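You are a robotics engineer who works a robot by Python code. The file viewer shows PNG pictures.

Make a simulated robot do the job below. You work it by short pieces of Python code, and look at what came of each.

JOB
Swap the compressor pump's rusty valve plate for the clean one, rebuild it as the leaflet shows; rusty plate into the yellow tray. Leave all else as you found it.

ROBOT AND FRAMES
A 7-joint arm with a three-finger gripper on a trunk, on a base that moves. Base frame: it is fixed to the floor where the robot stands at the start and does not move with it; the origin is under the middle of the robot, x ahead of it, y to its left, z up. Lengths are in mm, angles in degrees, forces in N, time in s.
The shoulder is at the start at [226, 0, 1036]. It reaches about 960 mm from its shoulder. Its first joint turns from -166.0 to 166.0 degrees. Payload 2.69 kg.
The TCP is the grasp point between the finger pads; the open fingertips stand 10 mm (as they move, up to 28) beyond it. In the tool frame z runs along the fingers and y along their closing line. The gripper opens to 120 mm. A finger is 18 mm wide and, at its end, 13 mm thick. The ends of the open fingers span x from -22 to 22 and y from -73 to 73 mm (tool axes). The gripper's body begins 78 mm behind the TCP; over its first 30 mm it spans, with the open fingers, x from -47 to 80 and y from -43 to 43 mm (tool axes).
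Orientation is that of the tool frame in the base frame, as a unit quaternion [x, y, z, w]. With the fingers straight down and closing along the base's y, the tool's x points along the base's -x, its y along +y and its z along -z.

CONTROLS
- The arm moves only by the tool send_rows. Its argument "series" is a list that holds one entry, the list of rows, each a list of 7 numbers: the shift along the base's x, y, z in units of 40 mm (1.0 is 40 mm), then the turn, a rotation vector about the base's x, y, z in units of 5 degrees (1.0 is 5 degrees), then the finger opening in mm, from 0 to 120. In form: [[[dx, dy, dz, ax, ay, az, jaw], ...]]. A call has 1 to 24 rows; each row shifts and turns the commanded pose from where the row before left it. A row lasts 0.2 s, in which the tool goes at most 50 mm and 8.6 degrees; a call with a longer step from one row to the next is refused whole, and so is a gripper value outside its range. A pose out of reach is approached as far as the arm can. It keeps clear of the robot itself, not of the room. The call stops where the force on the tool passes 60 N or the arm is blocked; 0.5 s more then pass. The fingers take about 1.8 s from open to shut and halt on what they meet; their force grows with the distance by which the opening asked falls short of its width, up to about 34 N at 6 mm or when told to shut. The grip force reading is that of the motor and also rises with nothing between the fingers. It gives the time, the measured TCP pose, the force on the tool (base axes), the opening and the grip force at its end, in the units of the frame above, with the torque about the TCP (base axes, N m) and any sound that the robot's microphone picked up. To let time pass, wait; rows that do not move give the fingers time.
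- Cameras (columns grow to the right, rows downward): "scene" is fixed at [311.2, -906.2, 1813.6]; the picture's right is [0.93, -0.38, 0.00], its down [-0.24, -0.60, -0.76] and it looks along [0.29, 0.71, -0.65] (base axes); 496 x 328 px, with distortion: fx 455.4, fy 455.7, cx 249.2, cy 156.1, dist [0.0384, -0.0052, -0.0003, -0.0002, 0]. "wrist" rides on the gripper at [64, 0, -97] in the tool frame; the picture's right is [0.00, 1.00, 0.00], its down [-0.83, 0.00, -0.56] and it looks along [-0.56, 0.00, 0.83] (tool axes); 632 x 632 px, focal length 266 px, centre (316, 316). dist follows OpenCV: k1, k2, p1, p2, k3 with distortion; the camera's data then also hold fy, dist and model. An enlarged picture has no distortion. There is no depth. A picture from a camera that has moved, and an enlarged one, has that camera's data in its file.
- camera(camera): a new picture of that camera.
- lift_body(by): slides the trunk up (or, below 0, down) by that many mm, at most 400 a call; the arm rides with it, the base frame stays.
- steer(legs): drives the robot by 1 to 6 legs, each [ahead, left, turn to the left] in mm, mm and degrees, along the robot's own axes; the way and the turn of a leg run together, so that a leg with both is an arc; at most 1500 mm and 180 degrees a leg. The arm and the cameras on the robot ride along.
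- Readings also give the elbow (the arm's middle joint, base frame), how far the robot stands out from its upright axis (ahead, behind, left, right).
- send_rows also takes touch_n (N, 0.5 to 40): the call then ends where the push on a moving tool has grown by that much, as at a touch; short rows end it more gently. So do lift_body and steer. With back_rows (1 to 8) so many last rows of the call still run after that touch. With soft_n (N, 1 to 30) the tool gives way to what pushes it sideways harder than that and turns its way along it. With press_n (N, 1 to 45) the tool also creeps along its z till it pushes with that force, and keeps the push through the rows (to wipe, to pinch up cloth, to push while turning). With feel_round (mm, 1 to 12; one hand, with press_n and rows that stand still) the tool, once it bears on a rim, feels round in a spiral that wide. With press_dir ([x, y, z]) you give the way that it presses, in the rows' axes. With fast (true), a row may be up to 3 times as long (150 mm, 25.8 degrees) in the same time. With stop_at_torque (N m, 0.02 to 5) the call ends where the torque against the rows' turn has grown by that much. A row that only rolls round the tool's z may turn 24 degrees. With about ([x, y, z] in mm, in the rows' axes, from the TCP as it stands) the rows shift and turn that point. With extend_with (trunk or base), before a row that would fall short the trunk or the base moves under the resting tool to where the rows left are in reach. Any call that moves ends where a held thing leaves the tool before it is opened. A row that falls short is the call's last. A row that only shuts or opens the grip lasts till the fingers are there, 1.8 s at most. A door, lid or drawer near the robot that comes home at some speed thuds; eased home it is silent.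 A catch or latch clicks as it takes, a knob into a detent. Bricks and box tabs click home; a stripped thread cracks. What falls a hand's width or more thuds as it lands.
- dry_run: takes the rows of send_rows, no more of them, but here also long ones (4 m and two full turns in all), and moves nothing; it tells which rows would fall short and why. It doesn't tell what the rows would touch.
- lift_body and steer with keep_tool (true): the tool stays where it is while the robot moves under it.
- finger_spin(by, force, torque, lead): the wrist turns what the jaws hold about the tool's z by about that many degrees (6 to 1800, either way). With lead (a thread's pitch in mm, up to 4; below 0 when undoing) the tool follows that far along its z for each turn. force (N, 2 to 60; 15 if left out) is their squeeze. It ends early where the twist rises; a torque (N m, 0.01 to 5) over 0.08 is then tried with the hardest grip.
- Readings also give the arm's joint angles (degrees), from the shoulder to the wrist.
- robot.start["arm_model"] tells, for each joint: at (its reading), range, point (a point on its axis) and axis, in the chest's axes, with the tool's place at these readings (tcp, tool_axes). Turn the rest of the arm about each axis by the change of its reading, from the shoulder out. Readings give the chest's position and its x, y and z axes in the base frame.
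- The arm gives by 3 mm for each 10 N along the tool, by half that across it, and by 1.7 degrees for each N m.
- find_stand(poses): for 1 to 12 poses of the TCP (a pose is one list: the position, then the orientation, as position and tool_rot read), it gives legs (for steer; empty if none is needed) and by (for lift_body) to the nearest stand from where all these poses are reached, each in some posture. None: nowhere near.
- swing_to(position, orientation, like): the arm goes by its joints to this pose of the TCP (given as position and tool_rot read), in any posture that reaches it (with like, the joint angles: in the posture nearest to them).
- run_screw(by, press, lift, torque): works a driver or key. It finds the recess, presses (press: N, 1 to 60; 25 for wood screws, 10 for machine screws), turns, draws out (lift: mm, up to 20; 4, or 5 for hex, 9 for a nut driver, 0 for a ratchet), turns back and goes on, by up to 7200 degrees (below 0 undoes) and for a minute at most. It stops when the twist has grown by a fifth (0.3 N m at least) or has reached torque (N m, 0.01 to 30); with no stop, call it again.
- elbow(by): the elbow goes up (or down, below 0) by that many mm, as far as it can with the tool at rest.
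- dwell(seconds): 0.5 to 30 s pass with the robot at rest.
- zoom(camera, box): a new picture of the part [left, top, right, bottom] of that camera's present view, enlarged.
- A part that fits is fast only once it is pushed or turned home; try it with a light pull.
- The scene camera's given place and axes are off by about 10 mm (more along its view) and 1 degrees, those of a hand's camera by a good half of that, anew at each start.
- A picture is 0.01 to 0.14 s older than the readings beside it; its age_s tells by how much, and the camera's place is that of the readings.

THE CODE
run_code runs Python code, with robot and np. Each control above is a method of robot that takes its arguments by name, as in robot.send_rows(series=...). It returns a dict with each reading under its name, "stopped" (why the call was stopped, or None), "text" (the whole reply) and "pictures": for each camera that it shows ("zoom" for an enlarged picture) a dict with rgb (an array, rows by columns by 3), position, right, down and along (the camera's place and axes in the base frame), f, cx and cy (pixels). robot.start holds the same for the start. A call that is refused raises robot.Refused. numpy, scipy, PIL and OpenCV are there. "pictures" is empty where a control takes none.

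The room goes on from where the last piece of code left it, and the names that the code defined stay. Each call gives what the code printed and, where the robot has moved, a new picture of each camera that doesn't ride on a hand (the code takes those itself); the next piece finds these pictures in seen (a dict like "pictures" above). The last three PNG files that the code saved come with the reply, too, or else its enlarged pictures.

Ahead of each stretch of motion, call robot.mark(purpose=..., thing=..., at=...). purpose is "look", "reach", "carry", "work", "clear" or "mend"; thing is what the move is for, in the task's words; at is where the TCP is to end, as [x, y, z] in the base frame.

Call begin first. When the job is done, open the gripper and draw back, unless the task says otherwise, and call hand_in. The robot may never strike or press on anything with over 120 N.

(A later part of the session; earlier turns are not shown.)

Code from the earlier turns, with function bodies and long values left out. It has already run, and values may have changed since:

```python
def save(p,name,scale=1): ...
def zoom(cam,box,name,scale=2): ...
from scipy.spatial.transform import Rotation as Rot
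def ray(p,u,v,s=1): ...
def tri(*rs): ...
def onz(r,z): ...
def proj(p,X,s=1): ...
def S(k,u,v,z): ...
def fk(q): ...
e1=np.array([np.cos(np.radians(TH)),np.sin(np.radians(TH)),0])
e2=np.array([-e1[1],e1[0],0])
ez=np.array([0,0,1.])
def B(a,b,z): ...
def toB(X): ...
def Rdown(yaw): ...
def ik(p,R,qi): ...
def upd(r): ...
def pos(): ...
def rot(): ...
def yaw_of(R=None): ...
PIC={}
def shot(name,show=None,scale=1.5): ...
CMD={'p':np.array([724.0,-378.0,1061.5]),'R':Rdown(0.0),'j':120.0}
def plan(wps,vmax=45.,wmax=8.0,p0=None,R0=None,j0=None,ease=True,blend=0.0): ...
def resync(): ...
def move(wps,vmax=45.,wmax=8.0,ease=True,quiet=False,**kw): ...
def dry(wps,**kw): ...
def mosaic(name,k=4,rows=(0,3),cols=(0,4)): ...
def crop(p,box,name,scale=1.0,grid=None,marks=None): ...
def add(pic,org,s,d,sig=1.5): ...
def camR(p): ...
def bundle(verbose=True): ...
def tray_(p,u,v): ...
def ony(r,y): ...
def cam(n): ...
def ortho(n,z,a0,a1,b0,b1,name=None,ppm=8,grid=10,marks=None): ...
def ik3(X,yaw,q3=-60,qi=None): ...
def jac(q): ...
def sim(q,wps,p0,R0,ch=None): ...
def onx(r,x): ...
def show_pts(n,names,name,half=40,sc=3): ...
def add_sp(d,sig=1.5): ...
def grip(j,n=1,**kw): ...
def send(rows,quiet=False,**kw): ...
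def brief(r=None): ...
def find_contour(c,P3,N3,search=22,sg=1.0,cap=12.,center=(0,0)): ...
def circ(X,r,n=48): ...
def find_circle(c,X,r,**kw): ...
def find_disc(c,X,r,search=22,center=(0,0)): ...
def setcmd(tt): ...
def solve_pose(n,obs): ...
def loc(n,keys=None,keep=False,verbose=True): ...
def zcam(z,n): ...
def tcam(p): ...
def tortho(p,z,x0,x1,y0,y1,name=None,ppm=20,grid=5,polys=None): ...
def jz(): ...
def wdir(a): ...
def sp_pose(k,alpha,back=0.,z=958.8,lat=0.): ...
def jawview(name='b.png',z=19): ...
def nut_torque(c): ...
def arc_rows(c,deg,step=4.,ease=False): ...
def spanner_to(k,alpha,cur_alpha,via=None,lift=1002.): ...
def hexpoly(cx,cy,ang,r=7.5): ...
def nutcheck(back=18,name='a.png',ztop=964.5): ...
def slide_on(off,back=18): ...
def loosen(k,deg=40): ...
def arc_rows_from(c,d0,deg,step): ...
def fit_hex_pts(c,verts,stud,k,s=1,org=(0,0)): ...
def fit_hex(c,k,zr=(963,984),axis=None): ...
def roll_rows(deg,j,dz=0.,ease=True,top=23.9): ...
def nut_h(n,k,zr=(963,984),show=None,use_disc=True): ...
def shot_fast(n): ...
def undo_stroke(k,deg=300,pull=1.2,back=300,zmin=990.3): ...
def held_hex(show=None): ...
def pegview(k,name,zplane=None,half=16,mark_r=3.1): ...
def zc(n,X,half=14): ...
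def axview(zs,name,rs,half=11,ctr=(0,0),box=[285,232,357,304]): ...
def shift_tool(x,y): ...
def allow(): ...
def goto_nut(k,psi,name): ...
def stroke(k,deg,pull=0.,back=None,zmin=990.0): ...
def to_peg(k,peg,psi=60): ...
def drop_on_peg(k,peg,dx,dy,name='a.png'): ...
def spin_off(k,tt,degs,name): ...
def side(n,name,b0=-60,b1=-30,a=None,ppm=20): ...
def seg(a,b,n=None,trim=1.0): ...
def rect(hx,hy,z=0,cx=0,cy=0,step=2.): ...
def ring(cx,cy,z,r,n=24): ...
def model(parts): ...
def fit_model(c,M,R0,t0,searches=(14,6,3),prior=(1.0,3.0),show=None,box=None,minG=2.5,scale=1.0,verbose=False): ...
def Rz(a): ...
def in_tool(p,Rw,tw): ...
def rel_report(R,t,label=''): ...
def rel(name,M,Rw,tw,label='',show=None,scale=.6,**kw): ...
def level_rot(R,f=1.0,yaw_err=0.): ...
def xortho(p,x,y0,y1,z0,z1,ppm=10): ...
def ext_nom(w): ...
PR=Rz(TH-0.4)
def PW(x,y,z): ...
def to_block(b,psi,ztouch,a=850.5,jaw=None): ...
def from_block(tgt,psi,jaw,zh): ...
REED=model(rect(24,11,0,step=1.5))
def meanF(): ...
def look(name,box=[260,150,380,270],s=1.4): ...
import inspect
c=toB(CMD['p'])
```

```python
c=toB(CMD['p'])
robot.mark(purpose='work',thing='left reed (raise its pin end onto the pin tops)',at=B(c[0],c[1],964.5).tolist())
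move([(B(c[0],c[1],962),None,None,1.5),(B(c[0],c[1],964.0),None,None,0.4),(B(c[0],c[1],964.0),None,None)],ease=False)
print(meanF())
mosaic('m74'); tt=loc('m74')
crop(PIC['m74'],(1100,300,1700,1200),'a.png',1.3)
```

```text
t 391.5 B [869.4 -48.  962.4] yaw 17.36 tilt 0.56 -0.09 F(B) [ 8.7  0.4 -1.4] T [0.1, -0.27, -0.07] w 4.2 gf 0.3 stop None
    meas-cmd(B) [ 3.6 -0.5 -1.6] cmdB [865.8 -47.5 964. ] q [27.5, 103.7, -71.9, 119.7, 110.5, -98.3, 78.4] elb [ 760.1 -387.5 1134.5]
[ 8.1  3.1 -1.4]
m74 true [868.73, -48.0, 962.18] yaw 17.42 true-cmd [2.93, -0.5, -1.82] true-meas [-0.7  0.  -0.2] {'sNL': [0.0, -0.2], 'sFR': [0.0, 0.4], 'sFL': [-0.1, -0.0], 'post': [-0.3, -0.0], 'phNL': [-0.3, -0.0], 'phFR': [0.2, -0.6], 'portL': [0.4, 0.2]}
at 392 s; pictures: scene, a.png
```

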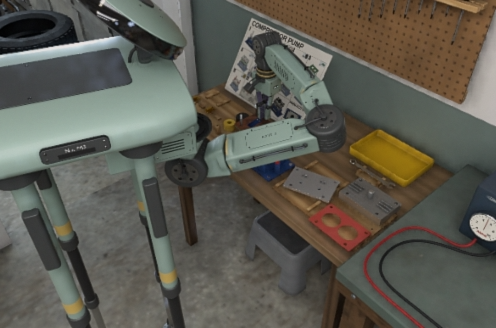

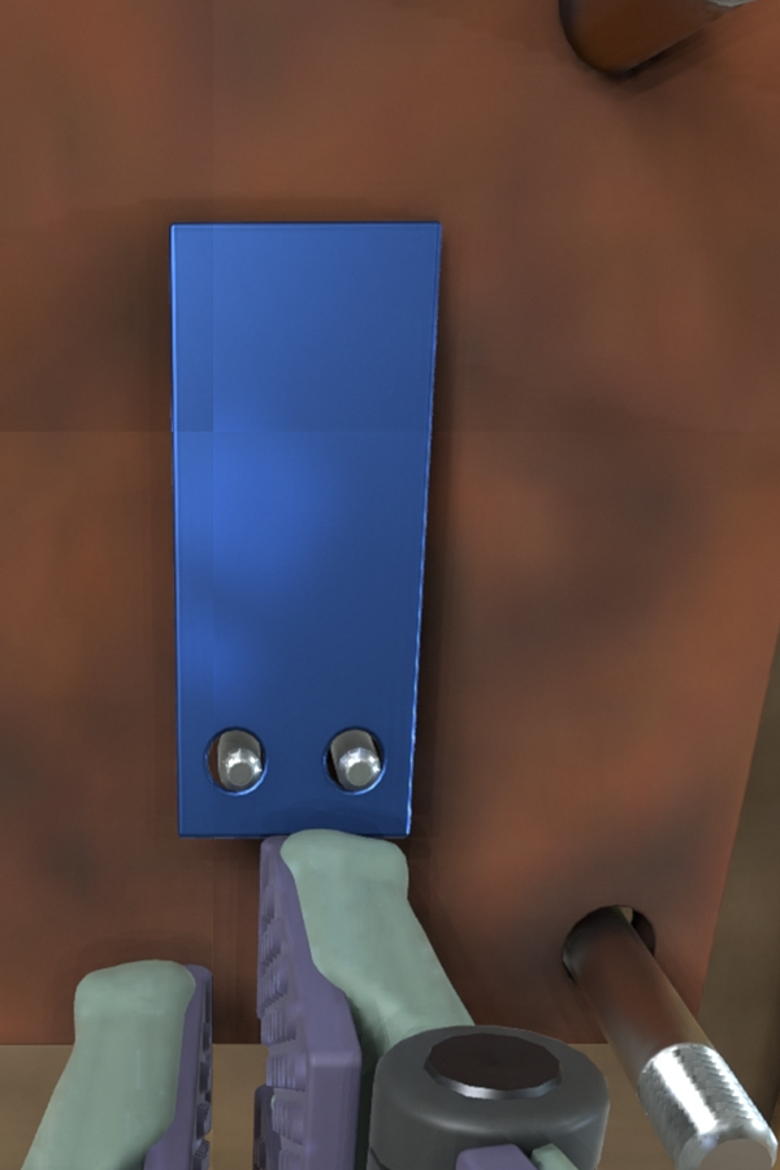

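```python
c=toB(CMD['p'])
move([(B(c[0],c[1],965.8),None,None,0.3),(B(c[0],c[1],965.8),None,None)],ease=False)
print(meanF())
mosaic('m75'); tt=loc('m75')
crop(PIC['m75'],(1100,300,1700,1200),'a.png',1.3)
```

```text
t 393.0 B [866.1 -48.3 965. ] yaw 17.49 tilt -0.02 -0.11 F(B) [-0.2  0.1 -0.9] T [0.02, -0.01, -0.04] w 4.2 gf 0.0 stop None
    meas-cmd(B) [ 0.3 -0.8 -0.8] cmdB [865.8 -47.5 965.8] q [27.4, 103.8, -71.6, 119.4, 111.2, -98.7, 78.3] elb [ 759.7 -382.7 1133.3]
[-0.2  0.  -0.9]
m75 true [866.6, -48.31, 964.94] yaw 17.57 true-cmd [0.8, -0.81, -0.86] true-meas [ 0.5  0.  -0.1] {'sNL': [-0.2, -0.1], 'sFR': [0.4, 0.3], 'sFL': [-0.2, 0.1], 'post': [0.3, 0.0], 'phNL': [-0.2, -0.1], 'phFR': [-0.3, -0.1], 'portL': [0.4, 0.0]}
at 393 s; pictures: scene, a.png
```

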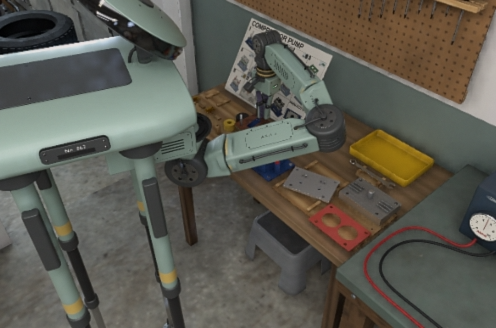

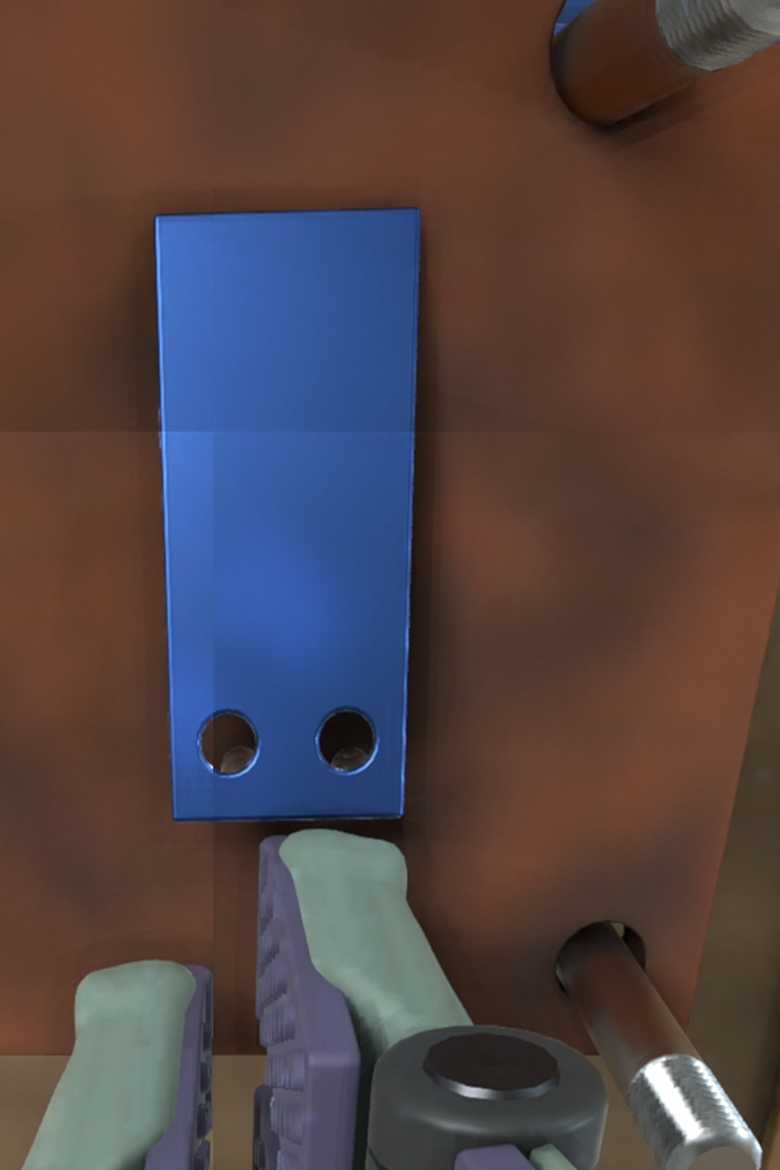

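```python
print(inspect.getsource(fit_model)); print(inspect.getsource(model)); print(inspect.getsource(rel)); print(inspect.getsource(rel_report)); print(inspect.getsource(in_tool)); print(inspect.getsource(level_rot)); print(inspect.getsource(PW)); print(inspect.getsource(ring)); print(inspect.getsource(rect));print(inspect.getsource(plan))
print(type(REED), [np.shape(x) for x in REED] if isinstance(REED,(tuple,list)) else REED.keys())
print(np.round(REED[0].min(0),1),np.round(REED[0].max(0),1))
```

```text
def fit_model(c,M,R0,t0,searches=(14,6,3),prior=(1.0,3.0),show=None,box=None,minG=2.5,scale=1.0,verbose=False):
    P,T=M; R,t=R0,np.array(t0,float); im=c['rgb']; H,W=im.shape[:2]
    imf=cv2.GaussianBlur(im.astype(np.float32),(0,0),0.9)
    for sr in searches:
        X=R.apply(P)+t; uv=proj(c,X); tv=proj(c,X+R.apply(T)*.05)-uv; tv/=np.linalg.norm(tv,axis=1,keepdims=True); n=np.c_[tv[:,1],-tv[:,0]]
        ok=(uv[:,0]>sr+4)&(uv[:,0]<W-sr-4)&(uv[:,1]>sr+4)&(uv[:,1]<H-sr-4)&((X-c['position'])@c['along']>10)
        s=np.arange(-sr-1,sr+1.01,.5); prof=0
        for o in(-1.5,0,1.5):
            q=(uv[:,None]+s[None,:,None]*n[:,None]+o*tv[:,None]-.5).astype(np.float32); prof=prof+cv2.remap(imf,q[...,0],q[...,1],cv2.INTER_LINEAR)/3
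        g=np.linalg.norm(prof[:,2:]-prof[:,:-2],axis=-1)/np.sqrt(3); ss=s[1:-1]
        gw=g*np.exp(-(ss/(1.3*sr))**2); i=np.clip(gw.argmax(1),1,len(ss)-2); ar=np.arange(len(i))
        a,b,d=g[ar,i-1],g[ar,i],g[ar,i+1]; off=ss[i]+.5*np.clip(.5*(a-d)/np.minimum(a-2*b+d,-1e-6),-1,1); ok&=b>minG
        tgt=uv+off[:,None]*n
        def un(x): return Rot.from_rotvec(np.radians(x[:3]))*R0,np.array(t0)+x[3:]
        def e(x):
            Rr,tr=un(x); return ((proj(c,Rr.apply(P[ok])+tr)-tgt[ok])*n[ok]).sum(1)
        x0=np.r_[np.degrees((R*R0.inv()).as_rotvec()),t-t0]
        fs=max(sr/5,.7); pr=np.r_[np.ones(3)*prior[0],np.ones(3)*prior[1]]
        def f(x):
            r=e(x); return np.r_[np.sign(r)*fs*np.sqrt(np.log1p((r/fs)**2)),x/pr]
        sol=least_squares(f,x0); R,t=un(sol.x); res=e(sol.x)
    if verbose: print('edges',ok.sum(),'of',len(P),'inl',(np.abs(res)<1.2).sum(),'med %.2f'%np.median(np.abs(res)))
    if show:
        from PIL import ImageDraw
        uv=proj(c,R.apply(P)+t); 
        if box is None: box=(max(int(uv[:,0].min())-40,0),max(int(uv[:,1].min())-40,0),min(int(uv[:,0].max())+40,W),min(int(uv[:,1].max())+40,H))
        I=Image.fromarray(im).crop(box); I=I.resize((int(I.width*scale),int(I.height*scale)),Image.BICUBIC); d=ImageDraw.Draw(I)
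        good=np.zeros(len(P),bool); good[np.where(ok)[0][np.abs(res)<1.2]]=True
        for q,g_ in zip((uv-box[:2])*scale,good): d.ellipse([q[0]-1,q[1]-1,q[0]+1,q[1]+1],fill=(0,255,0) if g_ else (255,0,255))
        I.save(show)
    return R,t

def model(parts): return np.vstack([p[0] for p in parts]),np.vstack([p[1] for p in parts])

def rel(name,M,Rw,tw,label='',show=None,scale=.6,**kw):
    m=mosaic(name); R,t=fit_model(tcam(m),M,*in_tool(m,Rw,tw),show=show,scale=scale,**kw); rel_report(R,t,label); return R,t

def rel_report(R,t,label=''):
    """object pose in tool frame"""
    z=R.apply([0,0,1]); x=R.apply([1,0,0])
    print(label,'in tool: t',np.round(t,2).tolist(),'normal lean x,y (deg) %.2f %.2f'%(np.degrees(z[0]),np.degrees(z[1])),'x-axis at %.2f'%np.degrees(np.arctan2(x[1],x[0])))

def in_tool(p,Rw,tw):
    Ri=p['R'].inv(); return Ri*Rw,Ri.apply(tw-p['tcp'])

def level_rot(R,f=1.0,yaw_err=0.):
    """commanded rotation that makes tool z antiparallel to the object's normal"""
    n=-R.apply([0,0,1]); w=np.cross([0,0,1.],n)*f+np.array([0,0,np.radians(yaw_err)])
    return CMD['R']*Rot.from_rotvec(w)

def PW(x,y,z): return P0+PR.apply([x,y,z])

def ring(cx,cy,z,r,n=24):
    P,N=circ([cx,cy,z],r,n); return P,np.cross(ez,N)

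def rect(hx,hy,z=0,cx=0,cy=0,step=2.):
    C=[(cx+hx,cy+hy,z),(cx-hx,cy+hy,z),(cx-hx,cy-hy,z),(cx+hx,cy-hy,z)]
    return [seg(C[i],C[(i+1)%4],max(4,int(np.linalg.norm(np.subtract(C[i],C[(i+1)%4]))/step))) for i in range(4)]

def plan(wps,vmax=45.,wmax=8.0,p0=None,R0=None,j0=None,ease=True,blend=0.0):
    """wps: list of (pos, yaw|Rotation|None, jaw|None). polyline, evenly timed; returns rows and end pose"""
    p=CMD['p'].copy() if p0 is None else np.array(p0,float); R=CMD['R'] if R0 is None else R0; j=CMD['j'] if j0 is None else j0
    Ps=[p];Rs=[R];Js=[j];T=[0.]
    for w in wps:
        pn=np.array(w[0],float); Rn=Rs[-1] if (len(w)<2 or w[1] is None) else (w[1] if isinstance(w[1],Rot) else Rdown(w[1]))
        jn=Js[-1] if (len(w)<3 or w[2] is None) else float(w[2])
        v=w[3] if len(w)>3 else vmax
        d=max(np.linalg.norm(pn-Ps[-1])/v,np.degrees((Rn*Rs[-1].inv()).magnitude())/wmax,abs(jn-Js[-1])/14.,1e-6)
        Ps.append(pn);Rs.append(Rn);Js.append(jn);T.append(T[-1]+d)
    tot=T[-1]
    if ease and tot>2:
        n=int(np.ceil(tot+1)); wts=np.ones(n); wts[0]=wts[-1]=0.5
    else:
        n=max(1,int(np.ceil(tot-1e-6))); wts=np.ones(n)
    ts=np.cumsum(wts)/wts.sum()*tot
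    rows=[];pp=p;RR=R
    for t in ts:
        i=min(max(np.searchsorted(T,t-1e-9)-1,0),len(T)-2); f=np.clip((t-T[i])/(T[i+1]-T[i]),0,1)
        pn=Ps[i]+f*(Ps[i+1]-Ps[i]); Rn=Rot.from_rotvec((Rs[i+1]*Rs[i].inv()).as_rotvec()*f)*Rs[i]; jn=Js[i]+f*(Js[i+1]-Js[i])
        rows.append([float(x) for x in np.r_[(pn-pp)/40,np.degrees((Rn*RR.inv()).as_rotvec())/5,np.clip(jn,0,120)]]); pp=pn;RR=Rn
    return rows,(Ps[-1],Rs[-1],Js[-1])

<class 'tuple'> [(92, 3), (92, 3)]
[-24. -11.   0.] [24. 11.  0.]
at 393 s; pictures: none, as the robot has not moved
```

```python
def rinfo(R,t,label=''):
    x=toB(R.apply([1,0,0])*100)/100; y=toB(R.apply([0,1,0])*100)/100
    xx=R.apply([1,0,0]); yy=R.apply([0,1,0])
    print(label,'c',np.round([t@e1,t@e2,t[2]],2).tolist(),'psi %.2f'%np.degrees(np.arctan2(xx@e2,xx@e1)),'pitch(up at rear) %.2f'%np.degrees(np.arcsin(xx[2])),'roll %.2f'%np.degrees(np.arcsin(yy[2])))
REEDH=model(rect(24,11)+[ring(17.5,5.5,0,2.6,16),ring(17.5,-5.5,0,2.6,16)])
c=cam('m75')
RL=fit_model(c,REEDH,PR*Rot.from_euler('y',-12,degrees=True),B(821.8,-42.3,930.5),searches=(24,10,4,3),prior=(5,5),show='a.png',verbose=True); rinfo(*RL,'L')
RR_=fit_model(c,REEDH,PR,B(824,-103.6,925.5),searches=(16,6,3),prior=(2,2),show='b.png',verbose=True); rinfo(*RR_,'R')
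for nm,(R,t) in (('L',RL),('R',RR_)):
    print(nm,[toB(t+R.apply(p)).tolist() for p in ([24,11,0],[24,-11,0],[-24,11,0],[-24,-11,0])])
```

```text
edges 102 of 102 inl 97 med 0.28
L c [819.92, -43.22, 929.26] psi 0.78 pitch(up at rear) 13.84 roll 0.65
edges 102 of 102 inl 81 med 0.09
R c [823.95, -103.87, 924.87] psi -0.37 pitch(up at rear) 0.20 roll -0.01
L [[843.0367835217539, -31.89989099809259, 935.1243026263562], [843.3984396161447, -53.89550151672357, 934.874657313805], [796.4345025123491, -32.535823169851426, 923.6428830715537], [796.7961586067399, -54.53143368848244, 923.3932377590024]]
R [[848.0167494880958, -93.02519070303573, 924.9509649557693], [847.8764553259365, -115.02474276995255, 924.956103348384], [800.0180155169379, -92.71913518104866, 924.7840302874777], [799.8777213547786, -114.71868724796548, 924.7891686800923]]
at 393 s; pictures: a.png, b.png
```

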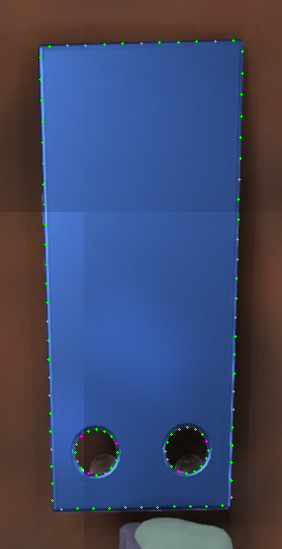

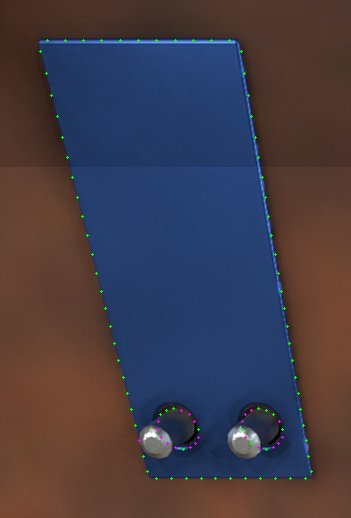

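```python
robot.mark(purpose='reach',thing='right reed',at=B(872.5,-109.3,953.3).tolist())
move([(B(872.5,-56,965.5),None,2,12),(B(872.8,-100,960),None,0.5,22),(B(872.8,-109,956),None,0.5,10)])
mosaic('m76'); tt=loc('m76')
crop(PIC['m76'],(700,300,1700,1400),'a.png',1.0)
```

```text
t 394.3 B [ 872.7 -108.9  954.4] yaw 17.49 tilt 0.00 0.00 F(B) [ 0.1  0.3 -0.4] T [0.01, 0.02, 0.02] w 0.1 gf 28.0 stop None
    meas-cmd(B) [-0.1  0.1 -1.6] cmdB [ 872.8 -109.   956. ] q [36.5, 100.7, -71.2, 121.5, 109.2, -100.0, 71.0] elb [ 723.6 -427.  1118.8]
m76 true [872.67, -108.58, 954.88] yaw 17.53 true-cmd [-0.13, 0.42, -1.12] true-meas [-0.1  0.4  0.5] {'sFR': [-0.4, 0.0], 'phNL': [-0.3, -0.3], 'phFL': [0.9, 0.2], 'phFR': [0.2, 0.4], 'portL': [0.3, -0.0], 'portR': [-0.3, 0.1]}
at 394 s; pictures: scene, a.png
```

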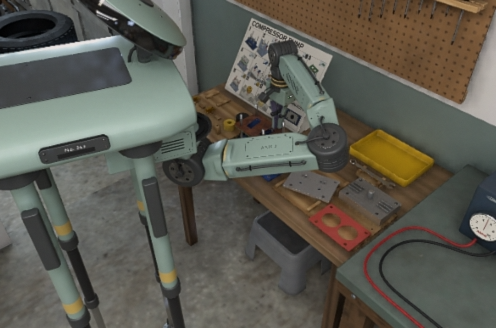

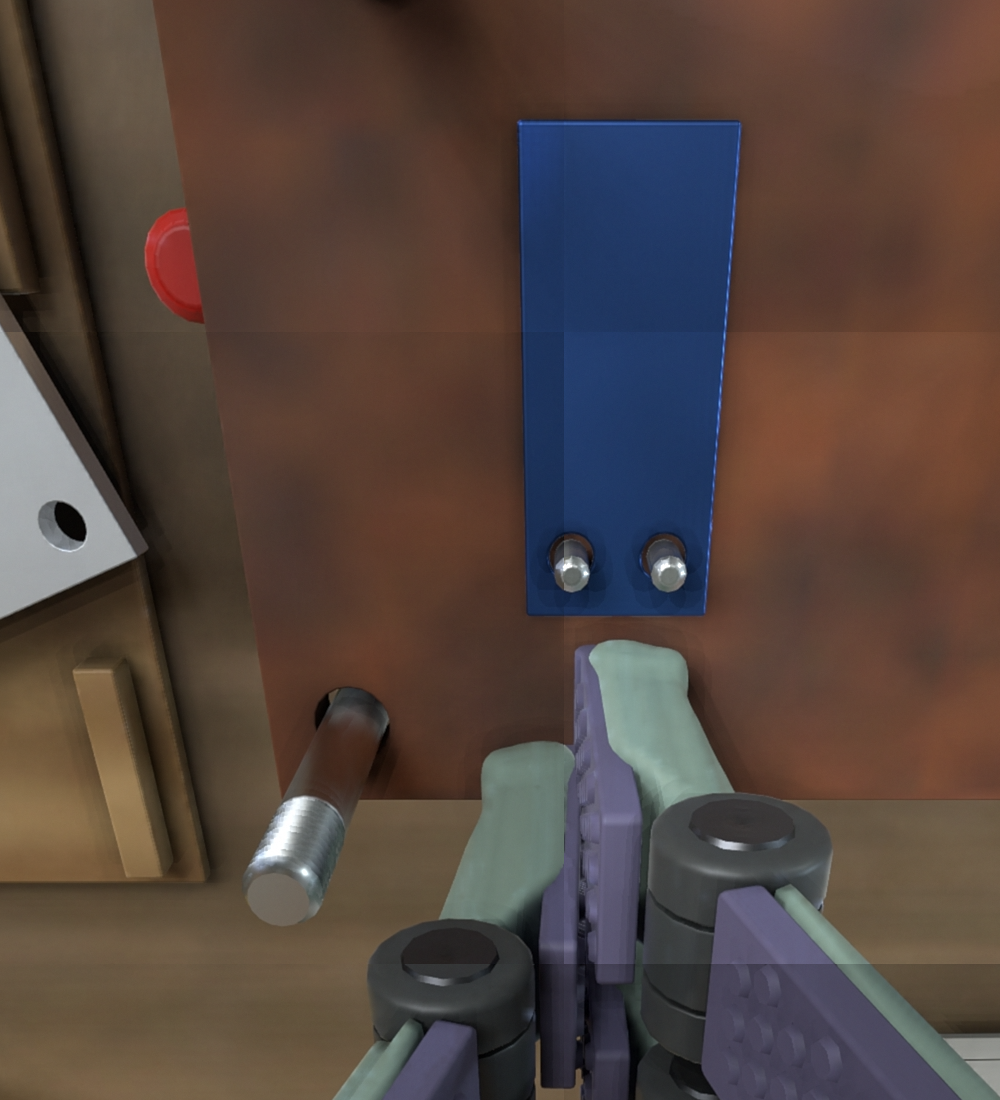

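```python
c=toB(CMD['p'])
robot.mark(purpose='work',thing='right reed (raise its pin end)',at=B(866,c[1],953).tolist())
move([(B(c[0]-0.5,c[1],952.3),None,None,1.0),(B(c[0]-0.5,c[1],952.3),None,None)],ease=False)
print(meanF())
mosaic('m77'); tt=loc('m77')
```

```text
t 395.4 B [ 873.1 -108.6  952.4] yaw 17.49 tilt -0.02 -0.11 F(B) [ 1.2 -0.4  3.3] T [0.0, 0.04, -0.02] w 0.1 gf 27.2 stop None
    meas-cmd(B) [0.8 0.4 0.1] cmdB [ 872.3 -109.   952.3] q [36.5, 100.5, -71.5, 121.6, 108.8, -99.9, 71.0] elb [ 725.4 -431.7 1114.4]
[1.3 0.  3.3]
m77 true [873.07, -109.45, 952.59] yaw 17.52 true-cmd [0.77, -0.45, 0.29] true-meas [ 0.  -0.8  0.2] {'sFR': [-0.3, 0.1], 'phNL': [-0.2, 0.1], 'phFL': [0.6, 0.2], 'phFR': [0.1, 0.0], 'portL': [0.3, 0.1], 'portR': [-0.3, -0.2]}
at 395 s; pictures: scene, 1290_zoom.png, 1291_zoom.png, 1292_zoom.png
```

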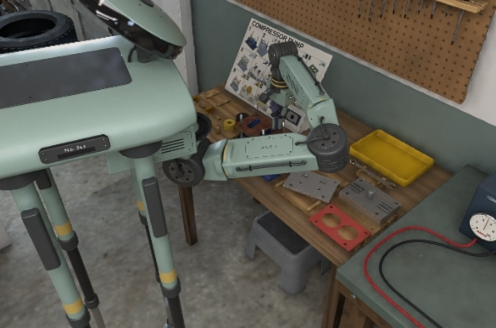

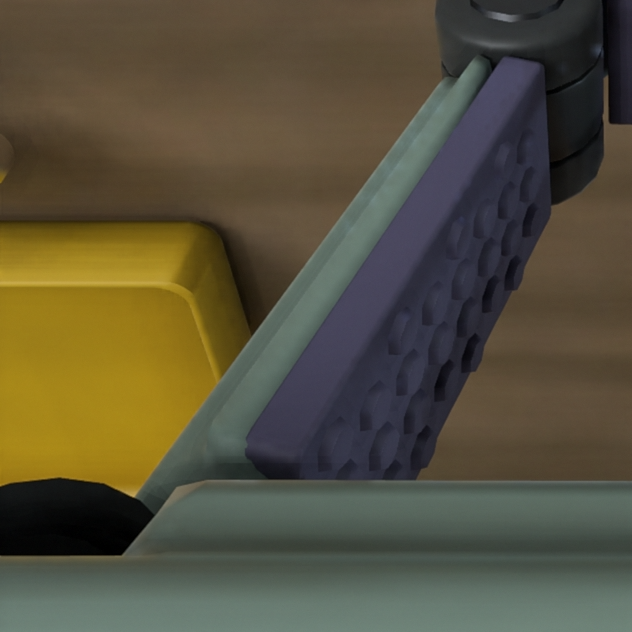

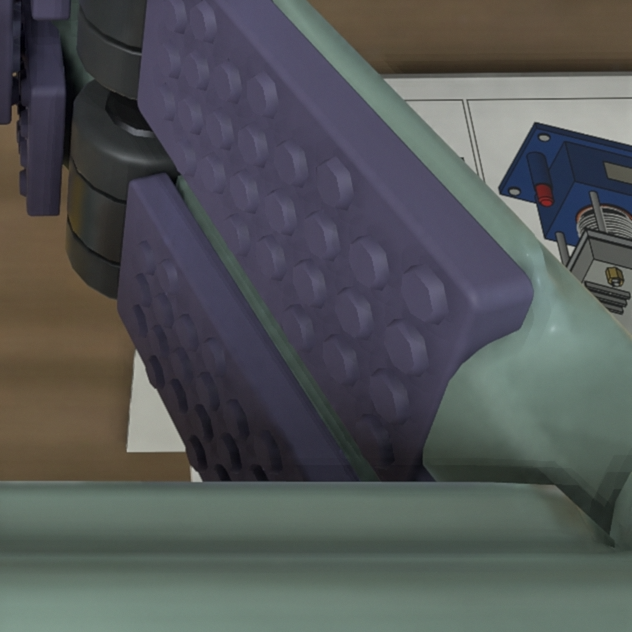

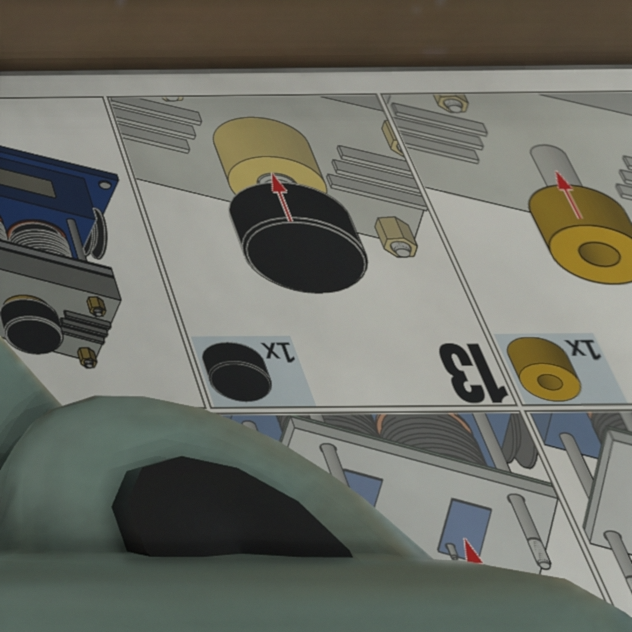

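```python
c=toB(CMD['p'])
move([(B(865.5,c[1],c[2]),None,None,1.7),(B(865.5,c[1],c[2]),None,None)],ease=False)
F=toB(meanF()); print(F)
mosaic('m78'); tt=loc('m78')
if 5<F[0]<14:
    move([(B(865.5,c[1],c[2]+4.5),None,None,1.5),(B(865.5,c[1],c[2]+4.5),None,None)],ease=False); print(toB(meanF()))
    mosaic('m79'); tt=loc('m79'); crop(PIC['m79'],(1100,300,1700,1200),'a.png',1.0)
else: crop(PIC['m78'],(1100,300,1700,1200),'a.png',1.0)
```

```text
t 396.4 B [ 869.  -109.4  953.2] yaw 17.38 tilt 0.23 -0.04 F(B) [ 7.9 -0.2  4.4] T [0.09, -0.14, -0.04] w 0.1 gf 27.8 stop None
    meas-cmd(B) [ 3.5 -0.4  0.9] cmdB [ 865.5 -109.   952.3] q [36.9, 100.4, -71.1, 122.6, 108.9, -99.8, 71.6] elb [ 718.1 -431.6 1114.4]
[ 7.9 -0.2  4.4]
m78 true [869.22, -109.22, 952.84] yaw 17.43 true-cmd [3.72, -0.22, 0.54] true-meas [ 0.2  0.2 -0.4] {'sFR': [-0.0, 0.2], 'phNL': [-0.5, 0.2], 'phFL': [0.1, -0.5], 'phFR': [0.3, -0.2], 'portL': [0.3, 0.3], 'portR': [-0.0, -0.2]}
t 397.3 B [ 868.5 -109.6  954.2] yaw 17.36 tilt 0.58 0.02 F(B) [ 7.3 -0.1 -2.7] T [0.08, -0.25, -0.01] w 0.1 gf 27.9 stop None
    meas-cmd(B) [ 3.  -0.6 -2.6] cmdB [ 865.5 -109.   956.8] q [37.0, 100.6, -70.7, 122.6, 109.0, -99.9, 71.7] elb [ 719.3 -431.6 1114.9]
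[ 7.3 -0.1 -2.7]
m79 true [868.73, -109.51, 954.86] yaw 17.38 true-cmd [3.23, -0.51, -1.94] true-meas [0.2 0.1 0.7] {'sFR': [-0.0, 0.1], 'phNL': [-0.3, 0.3], 'phFL': [0.2, -0.1], 'phFR': [0.2, -0.4], 'portL': [0.1, 0.2], 'portR': [-0.1, -0.1]}
at 397 s; pictures: scene, a.png
```

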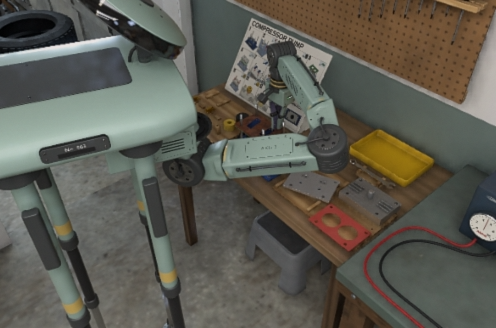

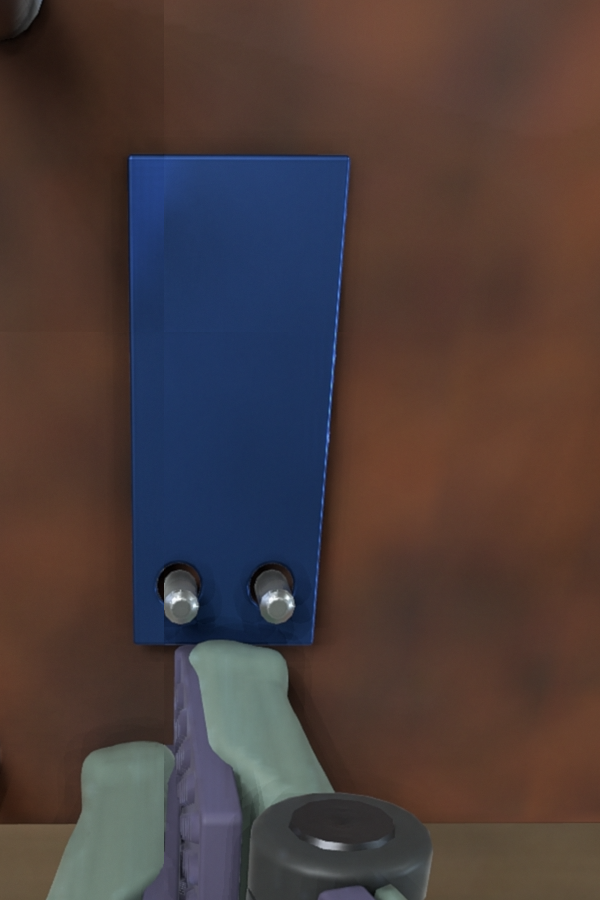

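```python
c=toB(CMD['p'])
move([(B(c[0],c[1],962.6),None,None,1.5),(B(c[0],c[1],965.3),None,None,0.3),(B(c[0],c[1],965.3),None,None)],ease=False)
print(toB(meanF()))
mosaic('m80'); tt=loc('m80')
crop(PIC['m80'],(1000,200,2200,1200),'a.png',1.0)
```

```text
t 400.0 B [ 866.2 -110.   966.5] yaw 17.49 tilt 0.00 0.00 F(B) [-0.4 -0.3  0.3] T [0.03, 0.01, 0.02] w 0.1 gf 27.8 stop None
    meas-cmd(B) [ 0.7 -1.   1.2] cmdB [ 865.5 -109.   965.3] q [38.2, 105.1, -71.4, 121.7, 112.7, -97.3, 69.9] elb [ 708.4 -431.8 1144.1]
[-0.4 -0.3  0.3]
m80 true [866.57, -109.78, 965.2] yaw 17.55 true-cmd [1.07, -0.78, -0.1] true-meas [ 0.4  0.3 -1.3] {'sFR': [-0.1, -0.2], 'phNL': [-0.1, 0.7], 'phNR': [-0.5, 0.1], 'phFL': [0.1, -0.2], 'phFR': [0.2, -0.5], 'portL': [0.3, 0.3], 'portR': [0.1, -0.2]}
at 400 s; pictures: scene, a.png
```

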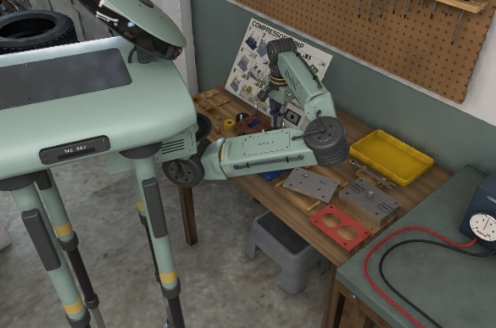

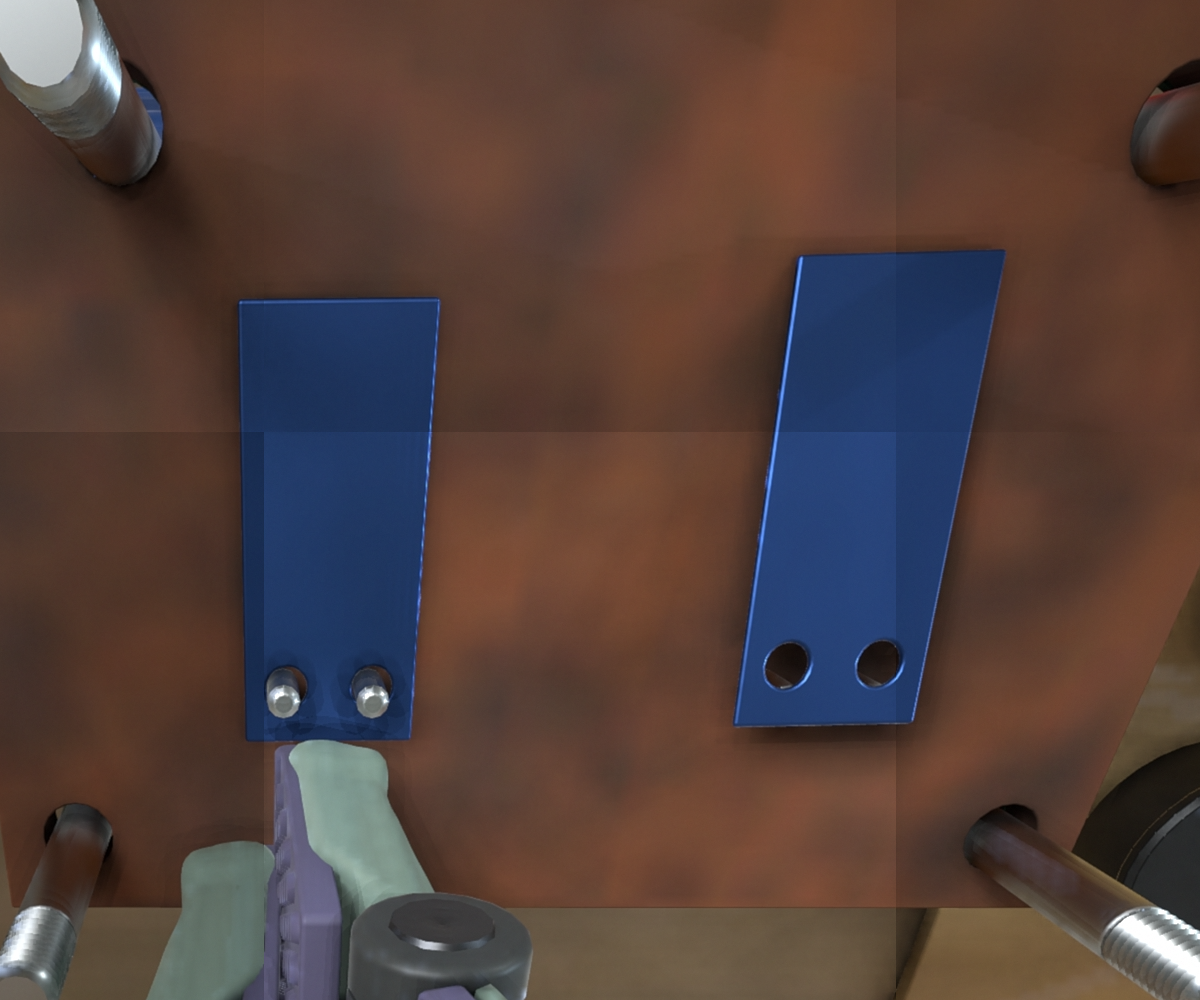

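```python
robot.mark(purpose='mend',thing='right reed (raise its pin end again)',at=B(865.2,-108.8,953).tolist())
move([(B(872,-108.8,962),None,4,6),(B(872,-108.8,955.5),None,4,5),(B(871.5,-108.8,952.8),None,4,1.4),(B(871.5,-108.8,952.8),None,4)],ease=False)
print(toB(meanF()))
mosaic('m81'); tt=loc('m81'); crop(PIC['m81'],(1100,300,1700,1200),'a.png',1.0)
```

```text
t 401.3 B [ 872.4 -109.7  952.9] yaw 17.49 tilt 0.11 -0.02 F(B) [ 2.2 -0.8  3.1] T [0.01, 0.04, 0.01] w 3.5 gf 0.0 stop None
    meas-cmd(B) [ 0.9 -0.9  0.1] cmdB [ 871.5 -108.8  952.8] q [37.6, 104.2, -73.0, 121.5, 111.0, -96.6, 69.7] elb [ 712.3 -432.1 1135.8]
[ 2.2 -0.8  3.1]
m81 true [872.96, -109.56, 953.37] yaw 17.51 true-cmd [1.46, -0.76, 0.57] true-meas [0.6 0.1 0.5] {'sFR': [-0.2, 0.1], 'phNL': [-0.3, 0.2], 'phFL': [0.7, 0.1], 'phFR': [0.1, -0.1], 'portL': [0.1, 0.1], 'portR': [-0.1, -0.2]}
at 401 s; pictures: scene, a.png
```

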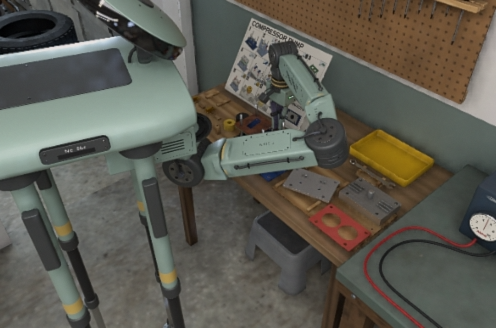

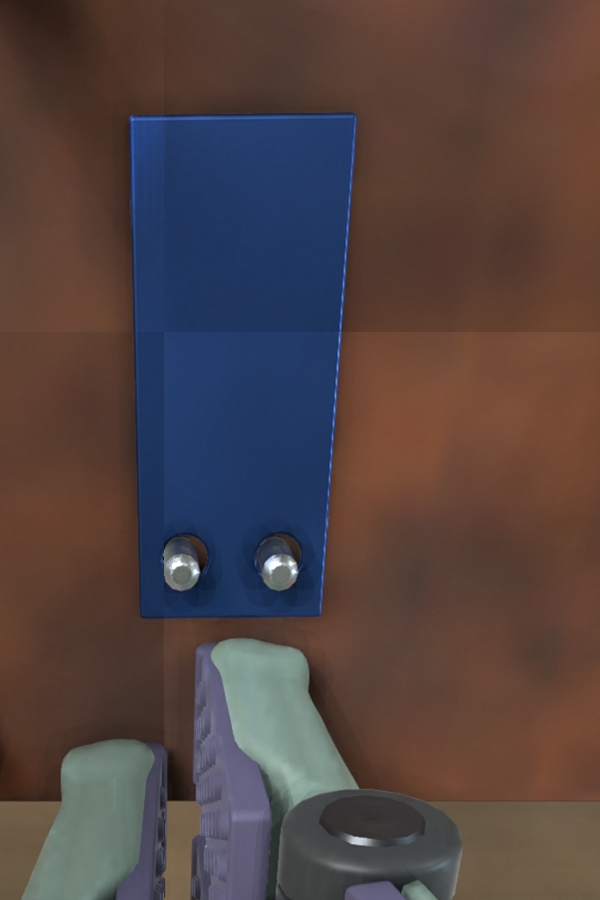

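```python
c=toB(CMD['p']); a_=865.1
move([(B(a_,c[1],c[2]),None,None,1.7),(B(a_,c[1],c[2]),None,None)],ease=False)
F=toB(meanF()); print(F)
for z_ in (958.5,963.0):
    if 5<F[0]<14:
        move([(B(a_,c[1],z_),None,None,1.2),(B(a_,c[1],z_),None,None)],ease=False); F=toB(meanF()); print(F)
mosaic('m82'); tt=loc('m82'); crop(PIC['m82'],(1100,300,1700,1200),'a.png',1.0)
```

```text
t 402.3 B [ 868.6 -109.8  952.9] yaw 17.36 tilt 0.34 -0.06 F(B) [7.  0.1 2.7] T [0.09, -0.19, -0.05] w 4.1 gf 0.1 stop None
    meas-cmd(B) [ 3.5 -1.   0.1] cmdB [ 865.1 -108.8  952.8] q [38.1, 104.1, -72.5, 122.5, 111.0, -96.5, 70.4] elb [ 711.  -435.7 1136.3]
[7.  0.1 2.7]
t 403.5 B [ 868.  -108.5  958.2] yaw 17.25 tilt 0.56 -0.10 F(B) [10.3 -0.4 -1.8] T [0.08, -0.27, -0.02] w 4.1 gf 0.1 stop None
    meas-cmd(B) [ 2.9  0.3 -0.3] cmdB [ 865.1 -108.8  958.5] q [38.2, 104.4, -72.0, 122.4, 111.3, -96.7, 70.6] elb [ 715.2 -428.5 1137.7]
[10.3 -0.4 -1.8]
t 404.6 B [ 868.7 -109.6  961.4] yaw 17.25 tilt 0.34 -0.06 F(B) [ 6.4 -0.  -1.5] T [0.06, -0.21, -0.04] w 4.1 gf 0.4 stop None
    meas-cmd(B) [ 3.6 -0.8 -1.6] cmdB [ 865.1 -108.8  963. ] q [38.0, 104.6, -71.5, 122.0, 111.8, -97.2, 70.4] elb [ 710.8 -429.7 1136.1]
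[ 6.4 -0.  -1.5]
m82 true [868.67, -109.28, 961.26] yaw 17.33 true-cmd [3.57, -0.48, -1.74] true-meas [-0.1  0.3 -0.1] {'sFR': [-0.2, -0.2], 'phNL': [-0.0, 0.1], 'phNR': [-0.5, 0.3], 'phFL': [0.5, -0.1], 'phFR': [0.1, 0.1], 'portL': [0.3, 0.1], 'portR': [0.0, -0.1]}
at 405 s; pictures: scene, a.png
```

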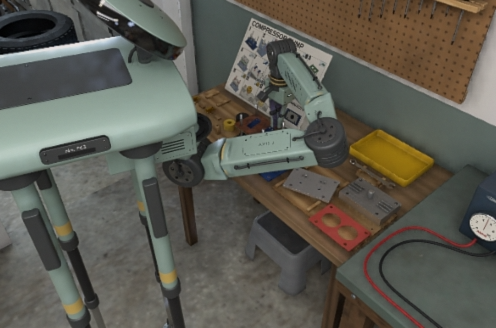

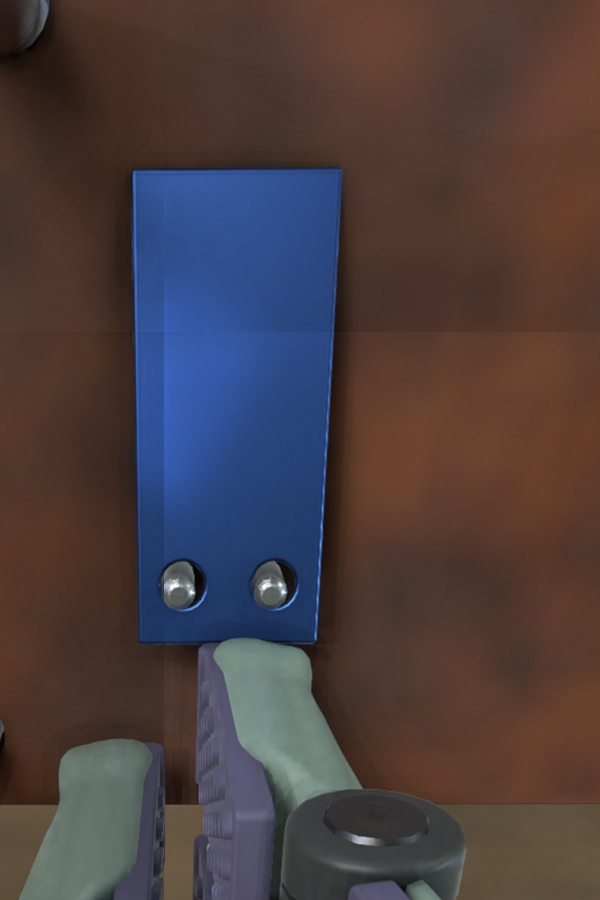

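```python
c=toB(CMD['p'])
move([(B(c[0]-0.5,c[1],964.0),None,None,0.4),(B(c[0]-0.9,c[1],965.3),None,None,0.25),(B(c[0]-0.9,c[1],965.3),None,None)],ease=False)
print(toB(meanF()))
mosaic('m83'); tt=loc('m83')
crop(PIC['m83'],(1000,200,2200,1200),'a.png',1.0)
```

```text
t 406.5 B [ 865.4 -109.2  965.8] yaw 17.49 tilt 0.09 -0.13 F(B) [-0.2 -0.8  0.2] T [-0.03, -0.01, 0.02] w 4.1 gf 0.0 stop None
    meas-cmd(B) [ 1.2 -0.4  0.5] cmdB [ 864.2 -108.8  965.3] q [38.1, 104.7, -71.1, 122.0, 112.6, -97.6, 70.3] elb [ 712.5 -431.2 1139.9]
[-0.2 -0.8  0.2]
m83 true [865.42, -109.3, 964.58] yaw 17.51 true-cmd [1.22, -0.5, -0.72] true-meas [ 0.  -0.1 -1.2] {'phNL': [-0.4, 0.4], 'phNR': [0.1, 0.3], 'phFL': [-0.4, -0.3], 'phFR': [0.4, -0.3], 'portL': [-0.0, -0.1], 'portR': [0.1, -0.4]}
at 407 s; pictures: scene, a.png
```

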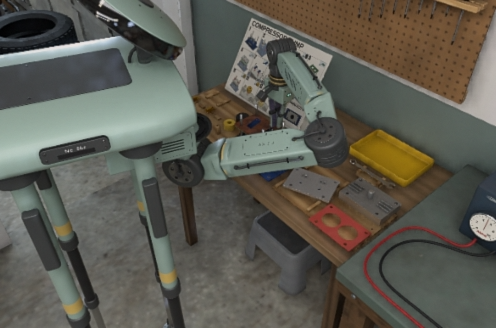

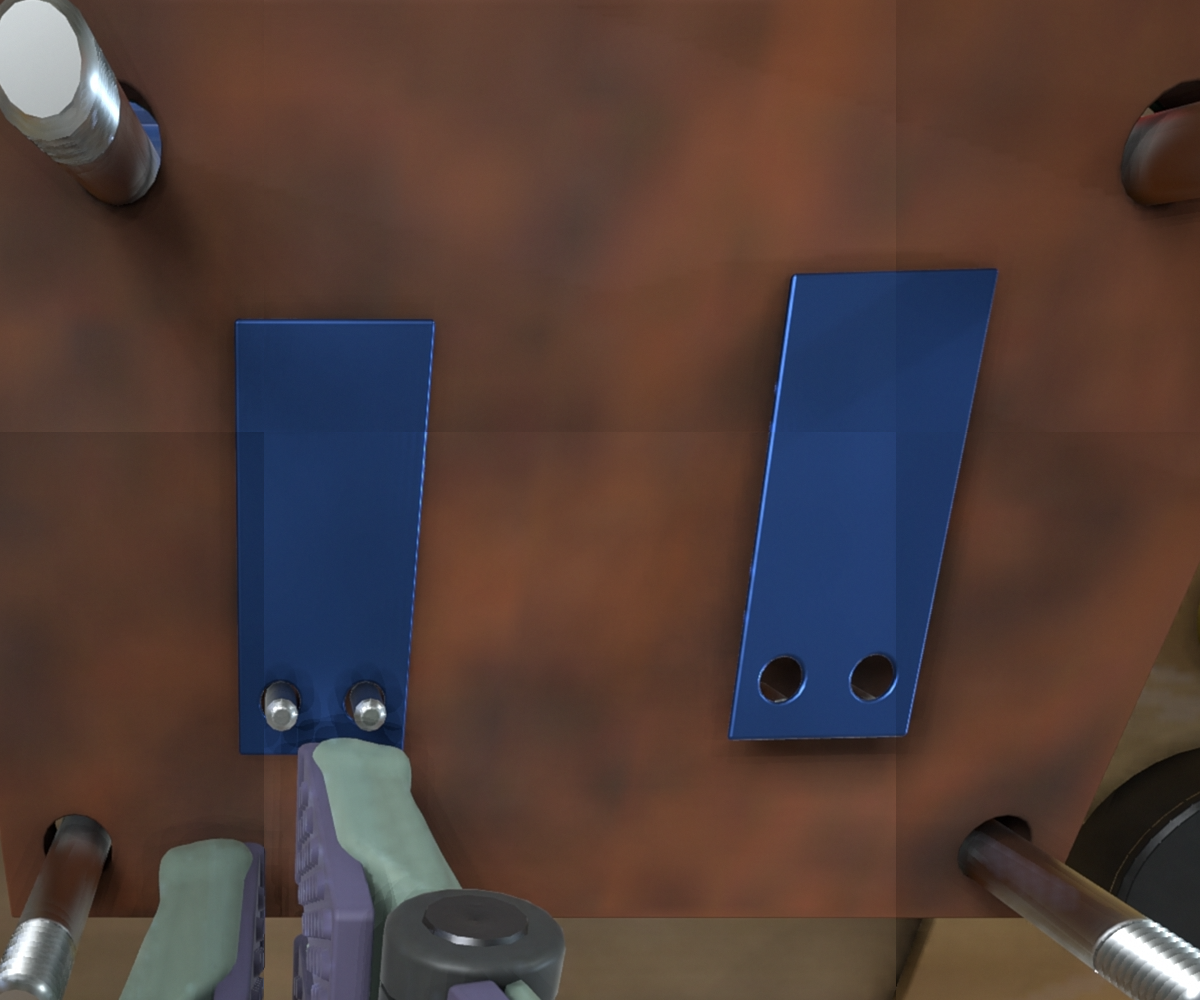

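```python
R0_=CMD['R']
def lift_pose(base,lift,pitch,dx=0.):
    """base: commanded TCP at push, level; rotate about the contact point"""
    Cc=base+(-22*e1+8*e2-28.3*ez); Q=Rot.from_rotvec(np.radians(pitch)*e2)
    return Cc+Q.apply(base-Cc)+lift*ez+dx*e1, Q*R0_
base=B(865.1,-109.2,952.6)
p,R=lift_pose(base,9,13)
print(toB(p)); dry([(p,R,None)])
crop(PIC['m74'],(1200,800,1500,1020),'a.png',3.5); crop(PIC['m82'],(1200,800,1500,1020),'b.png',3.5)
```

```text
[ 870.9 -109.2  955.9]
2 every row is in reach
at 407 s; pictures: scene, a.png, b.png
```

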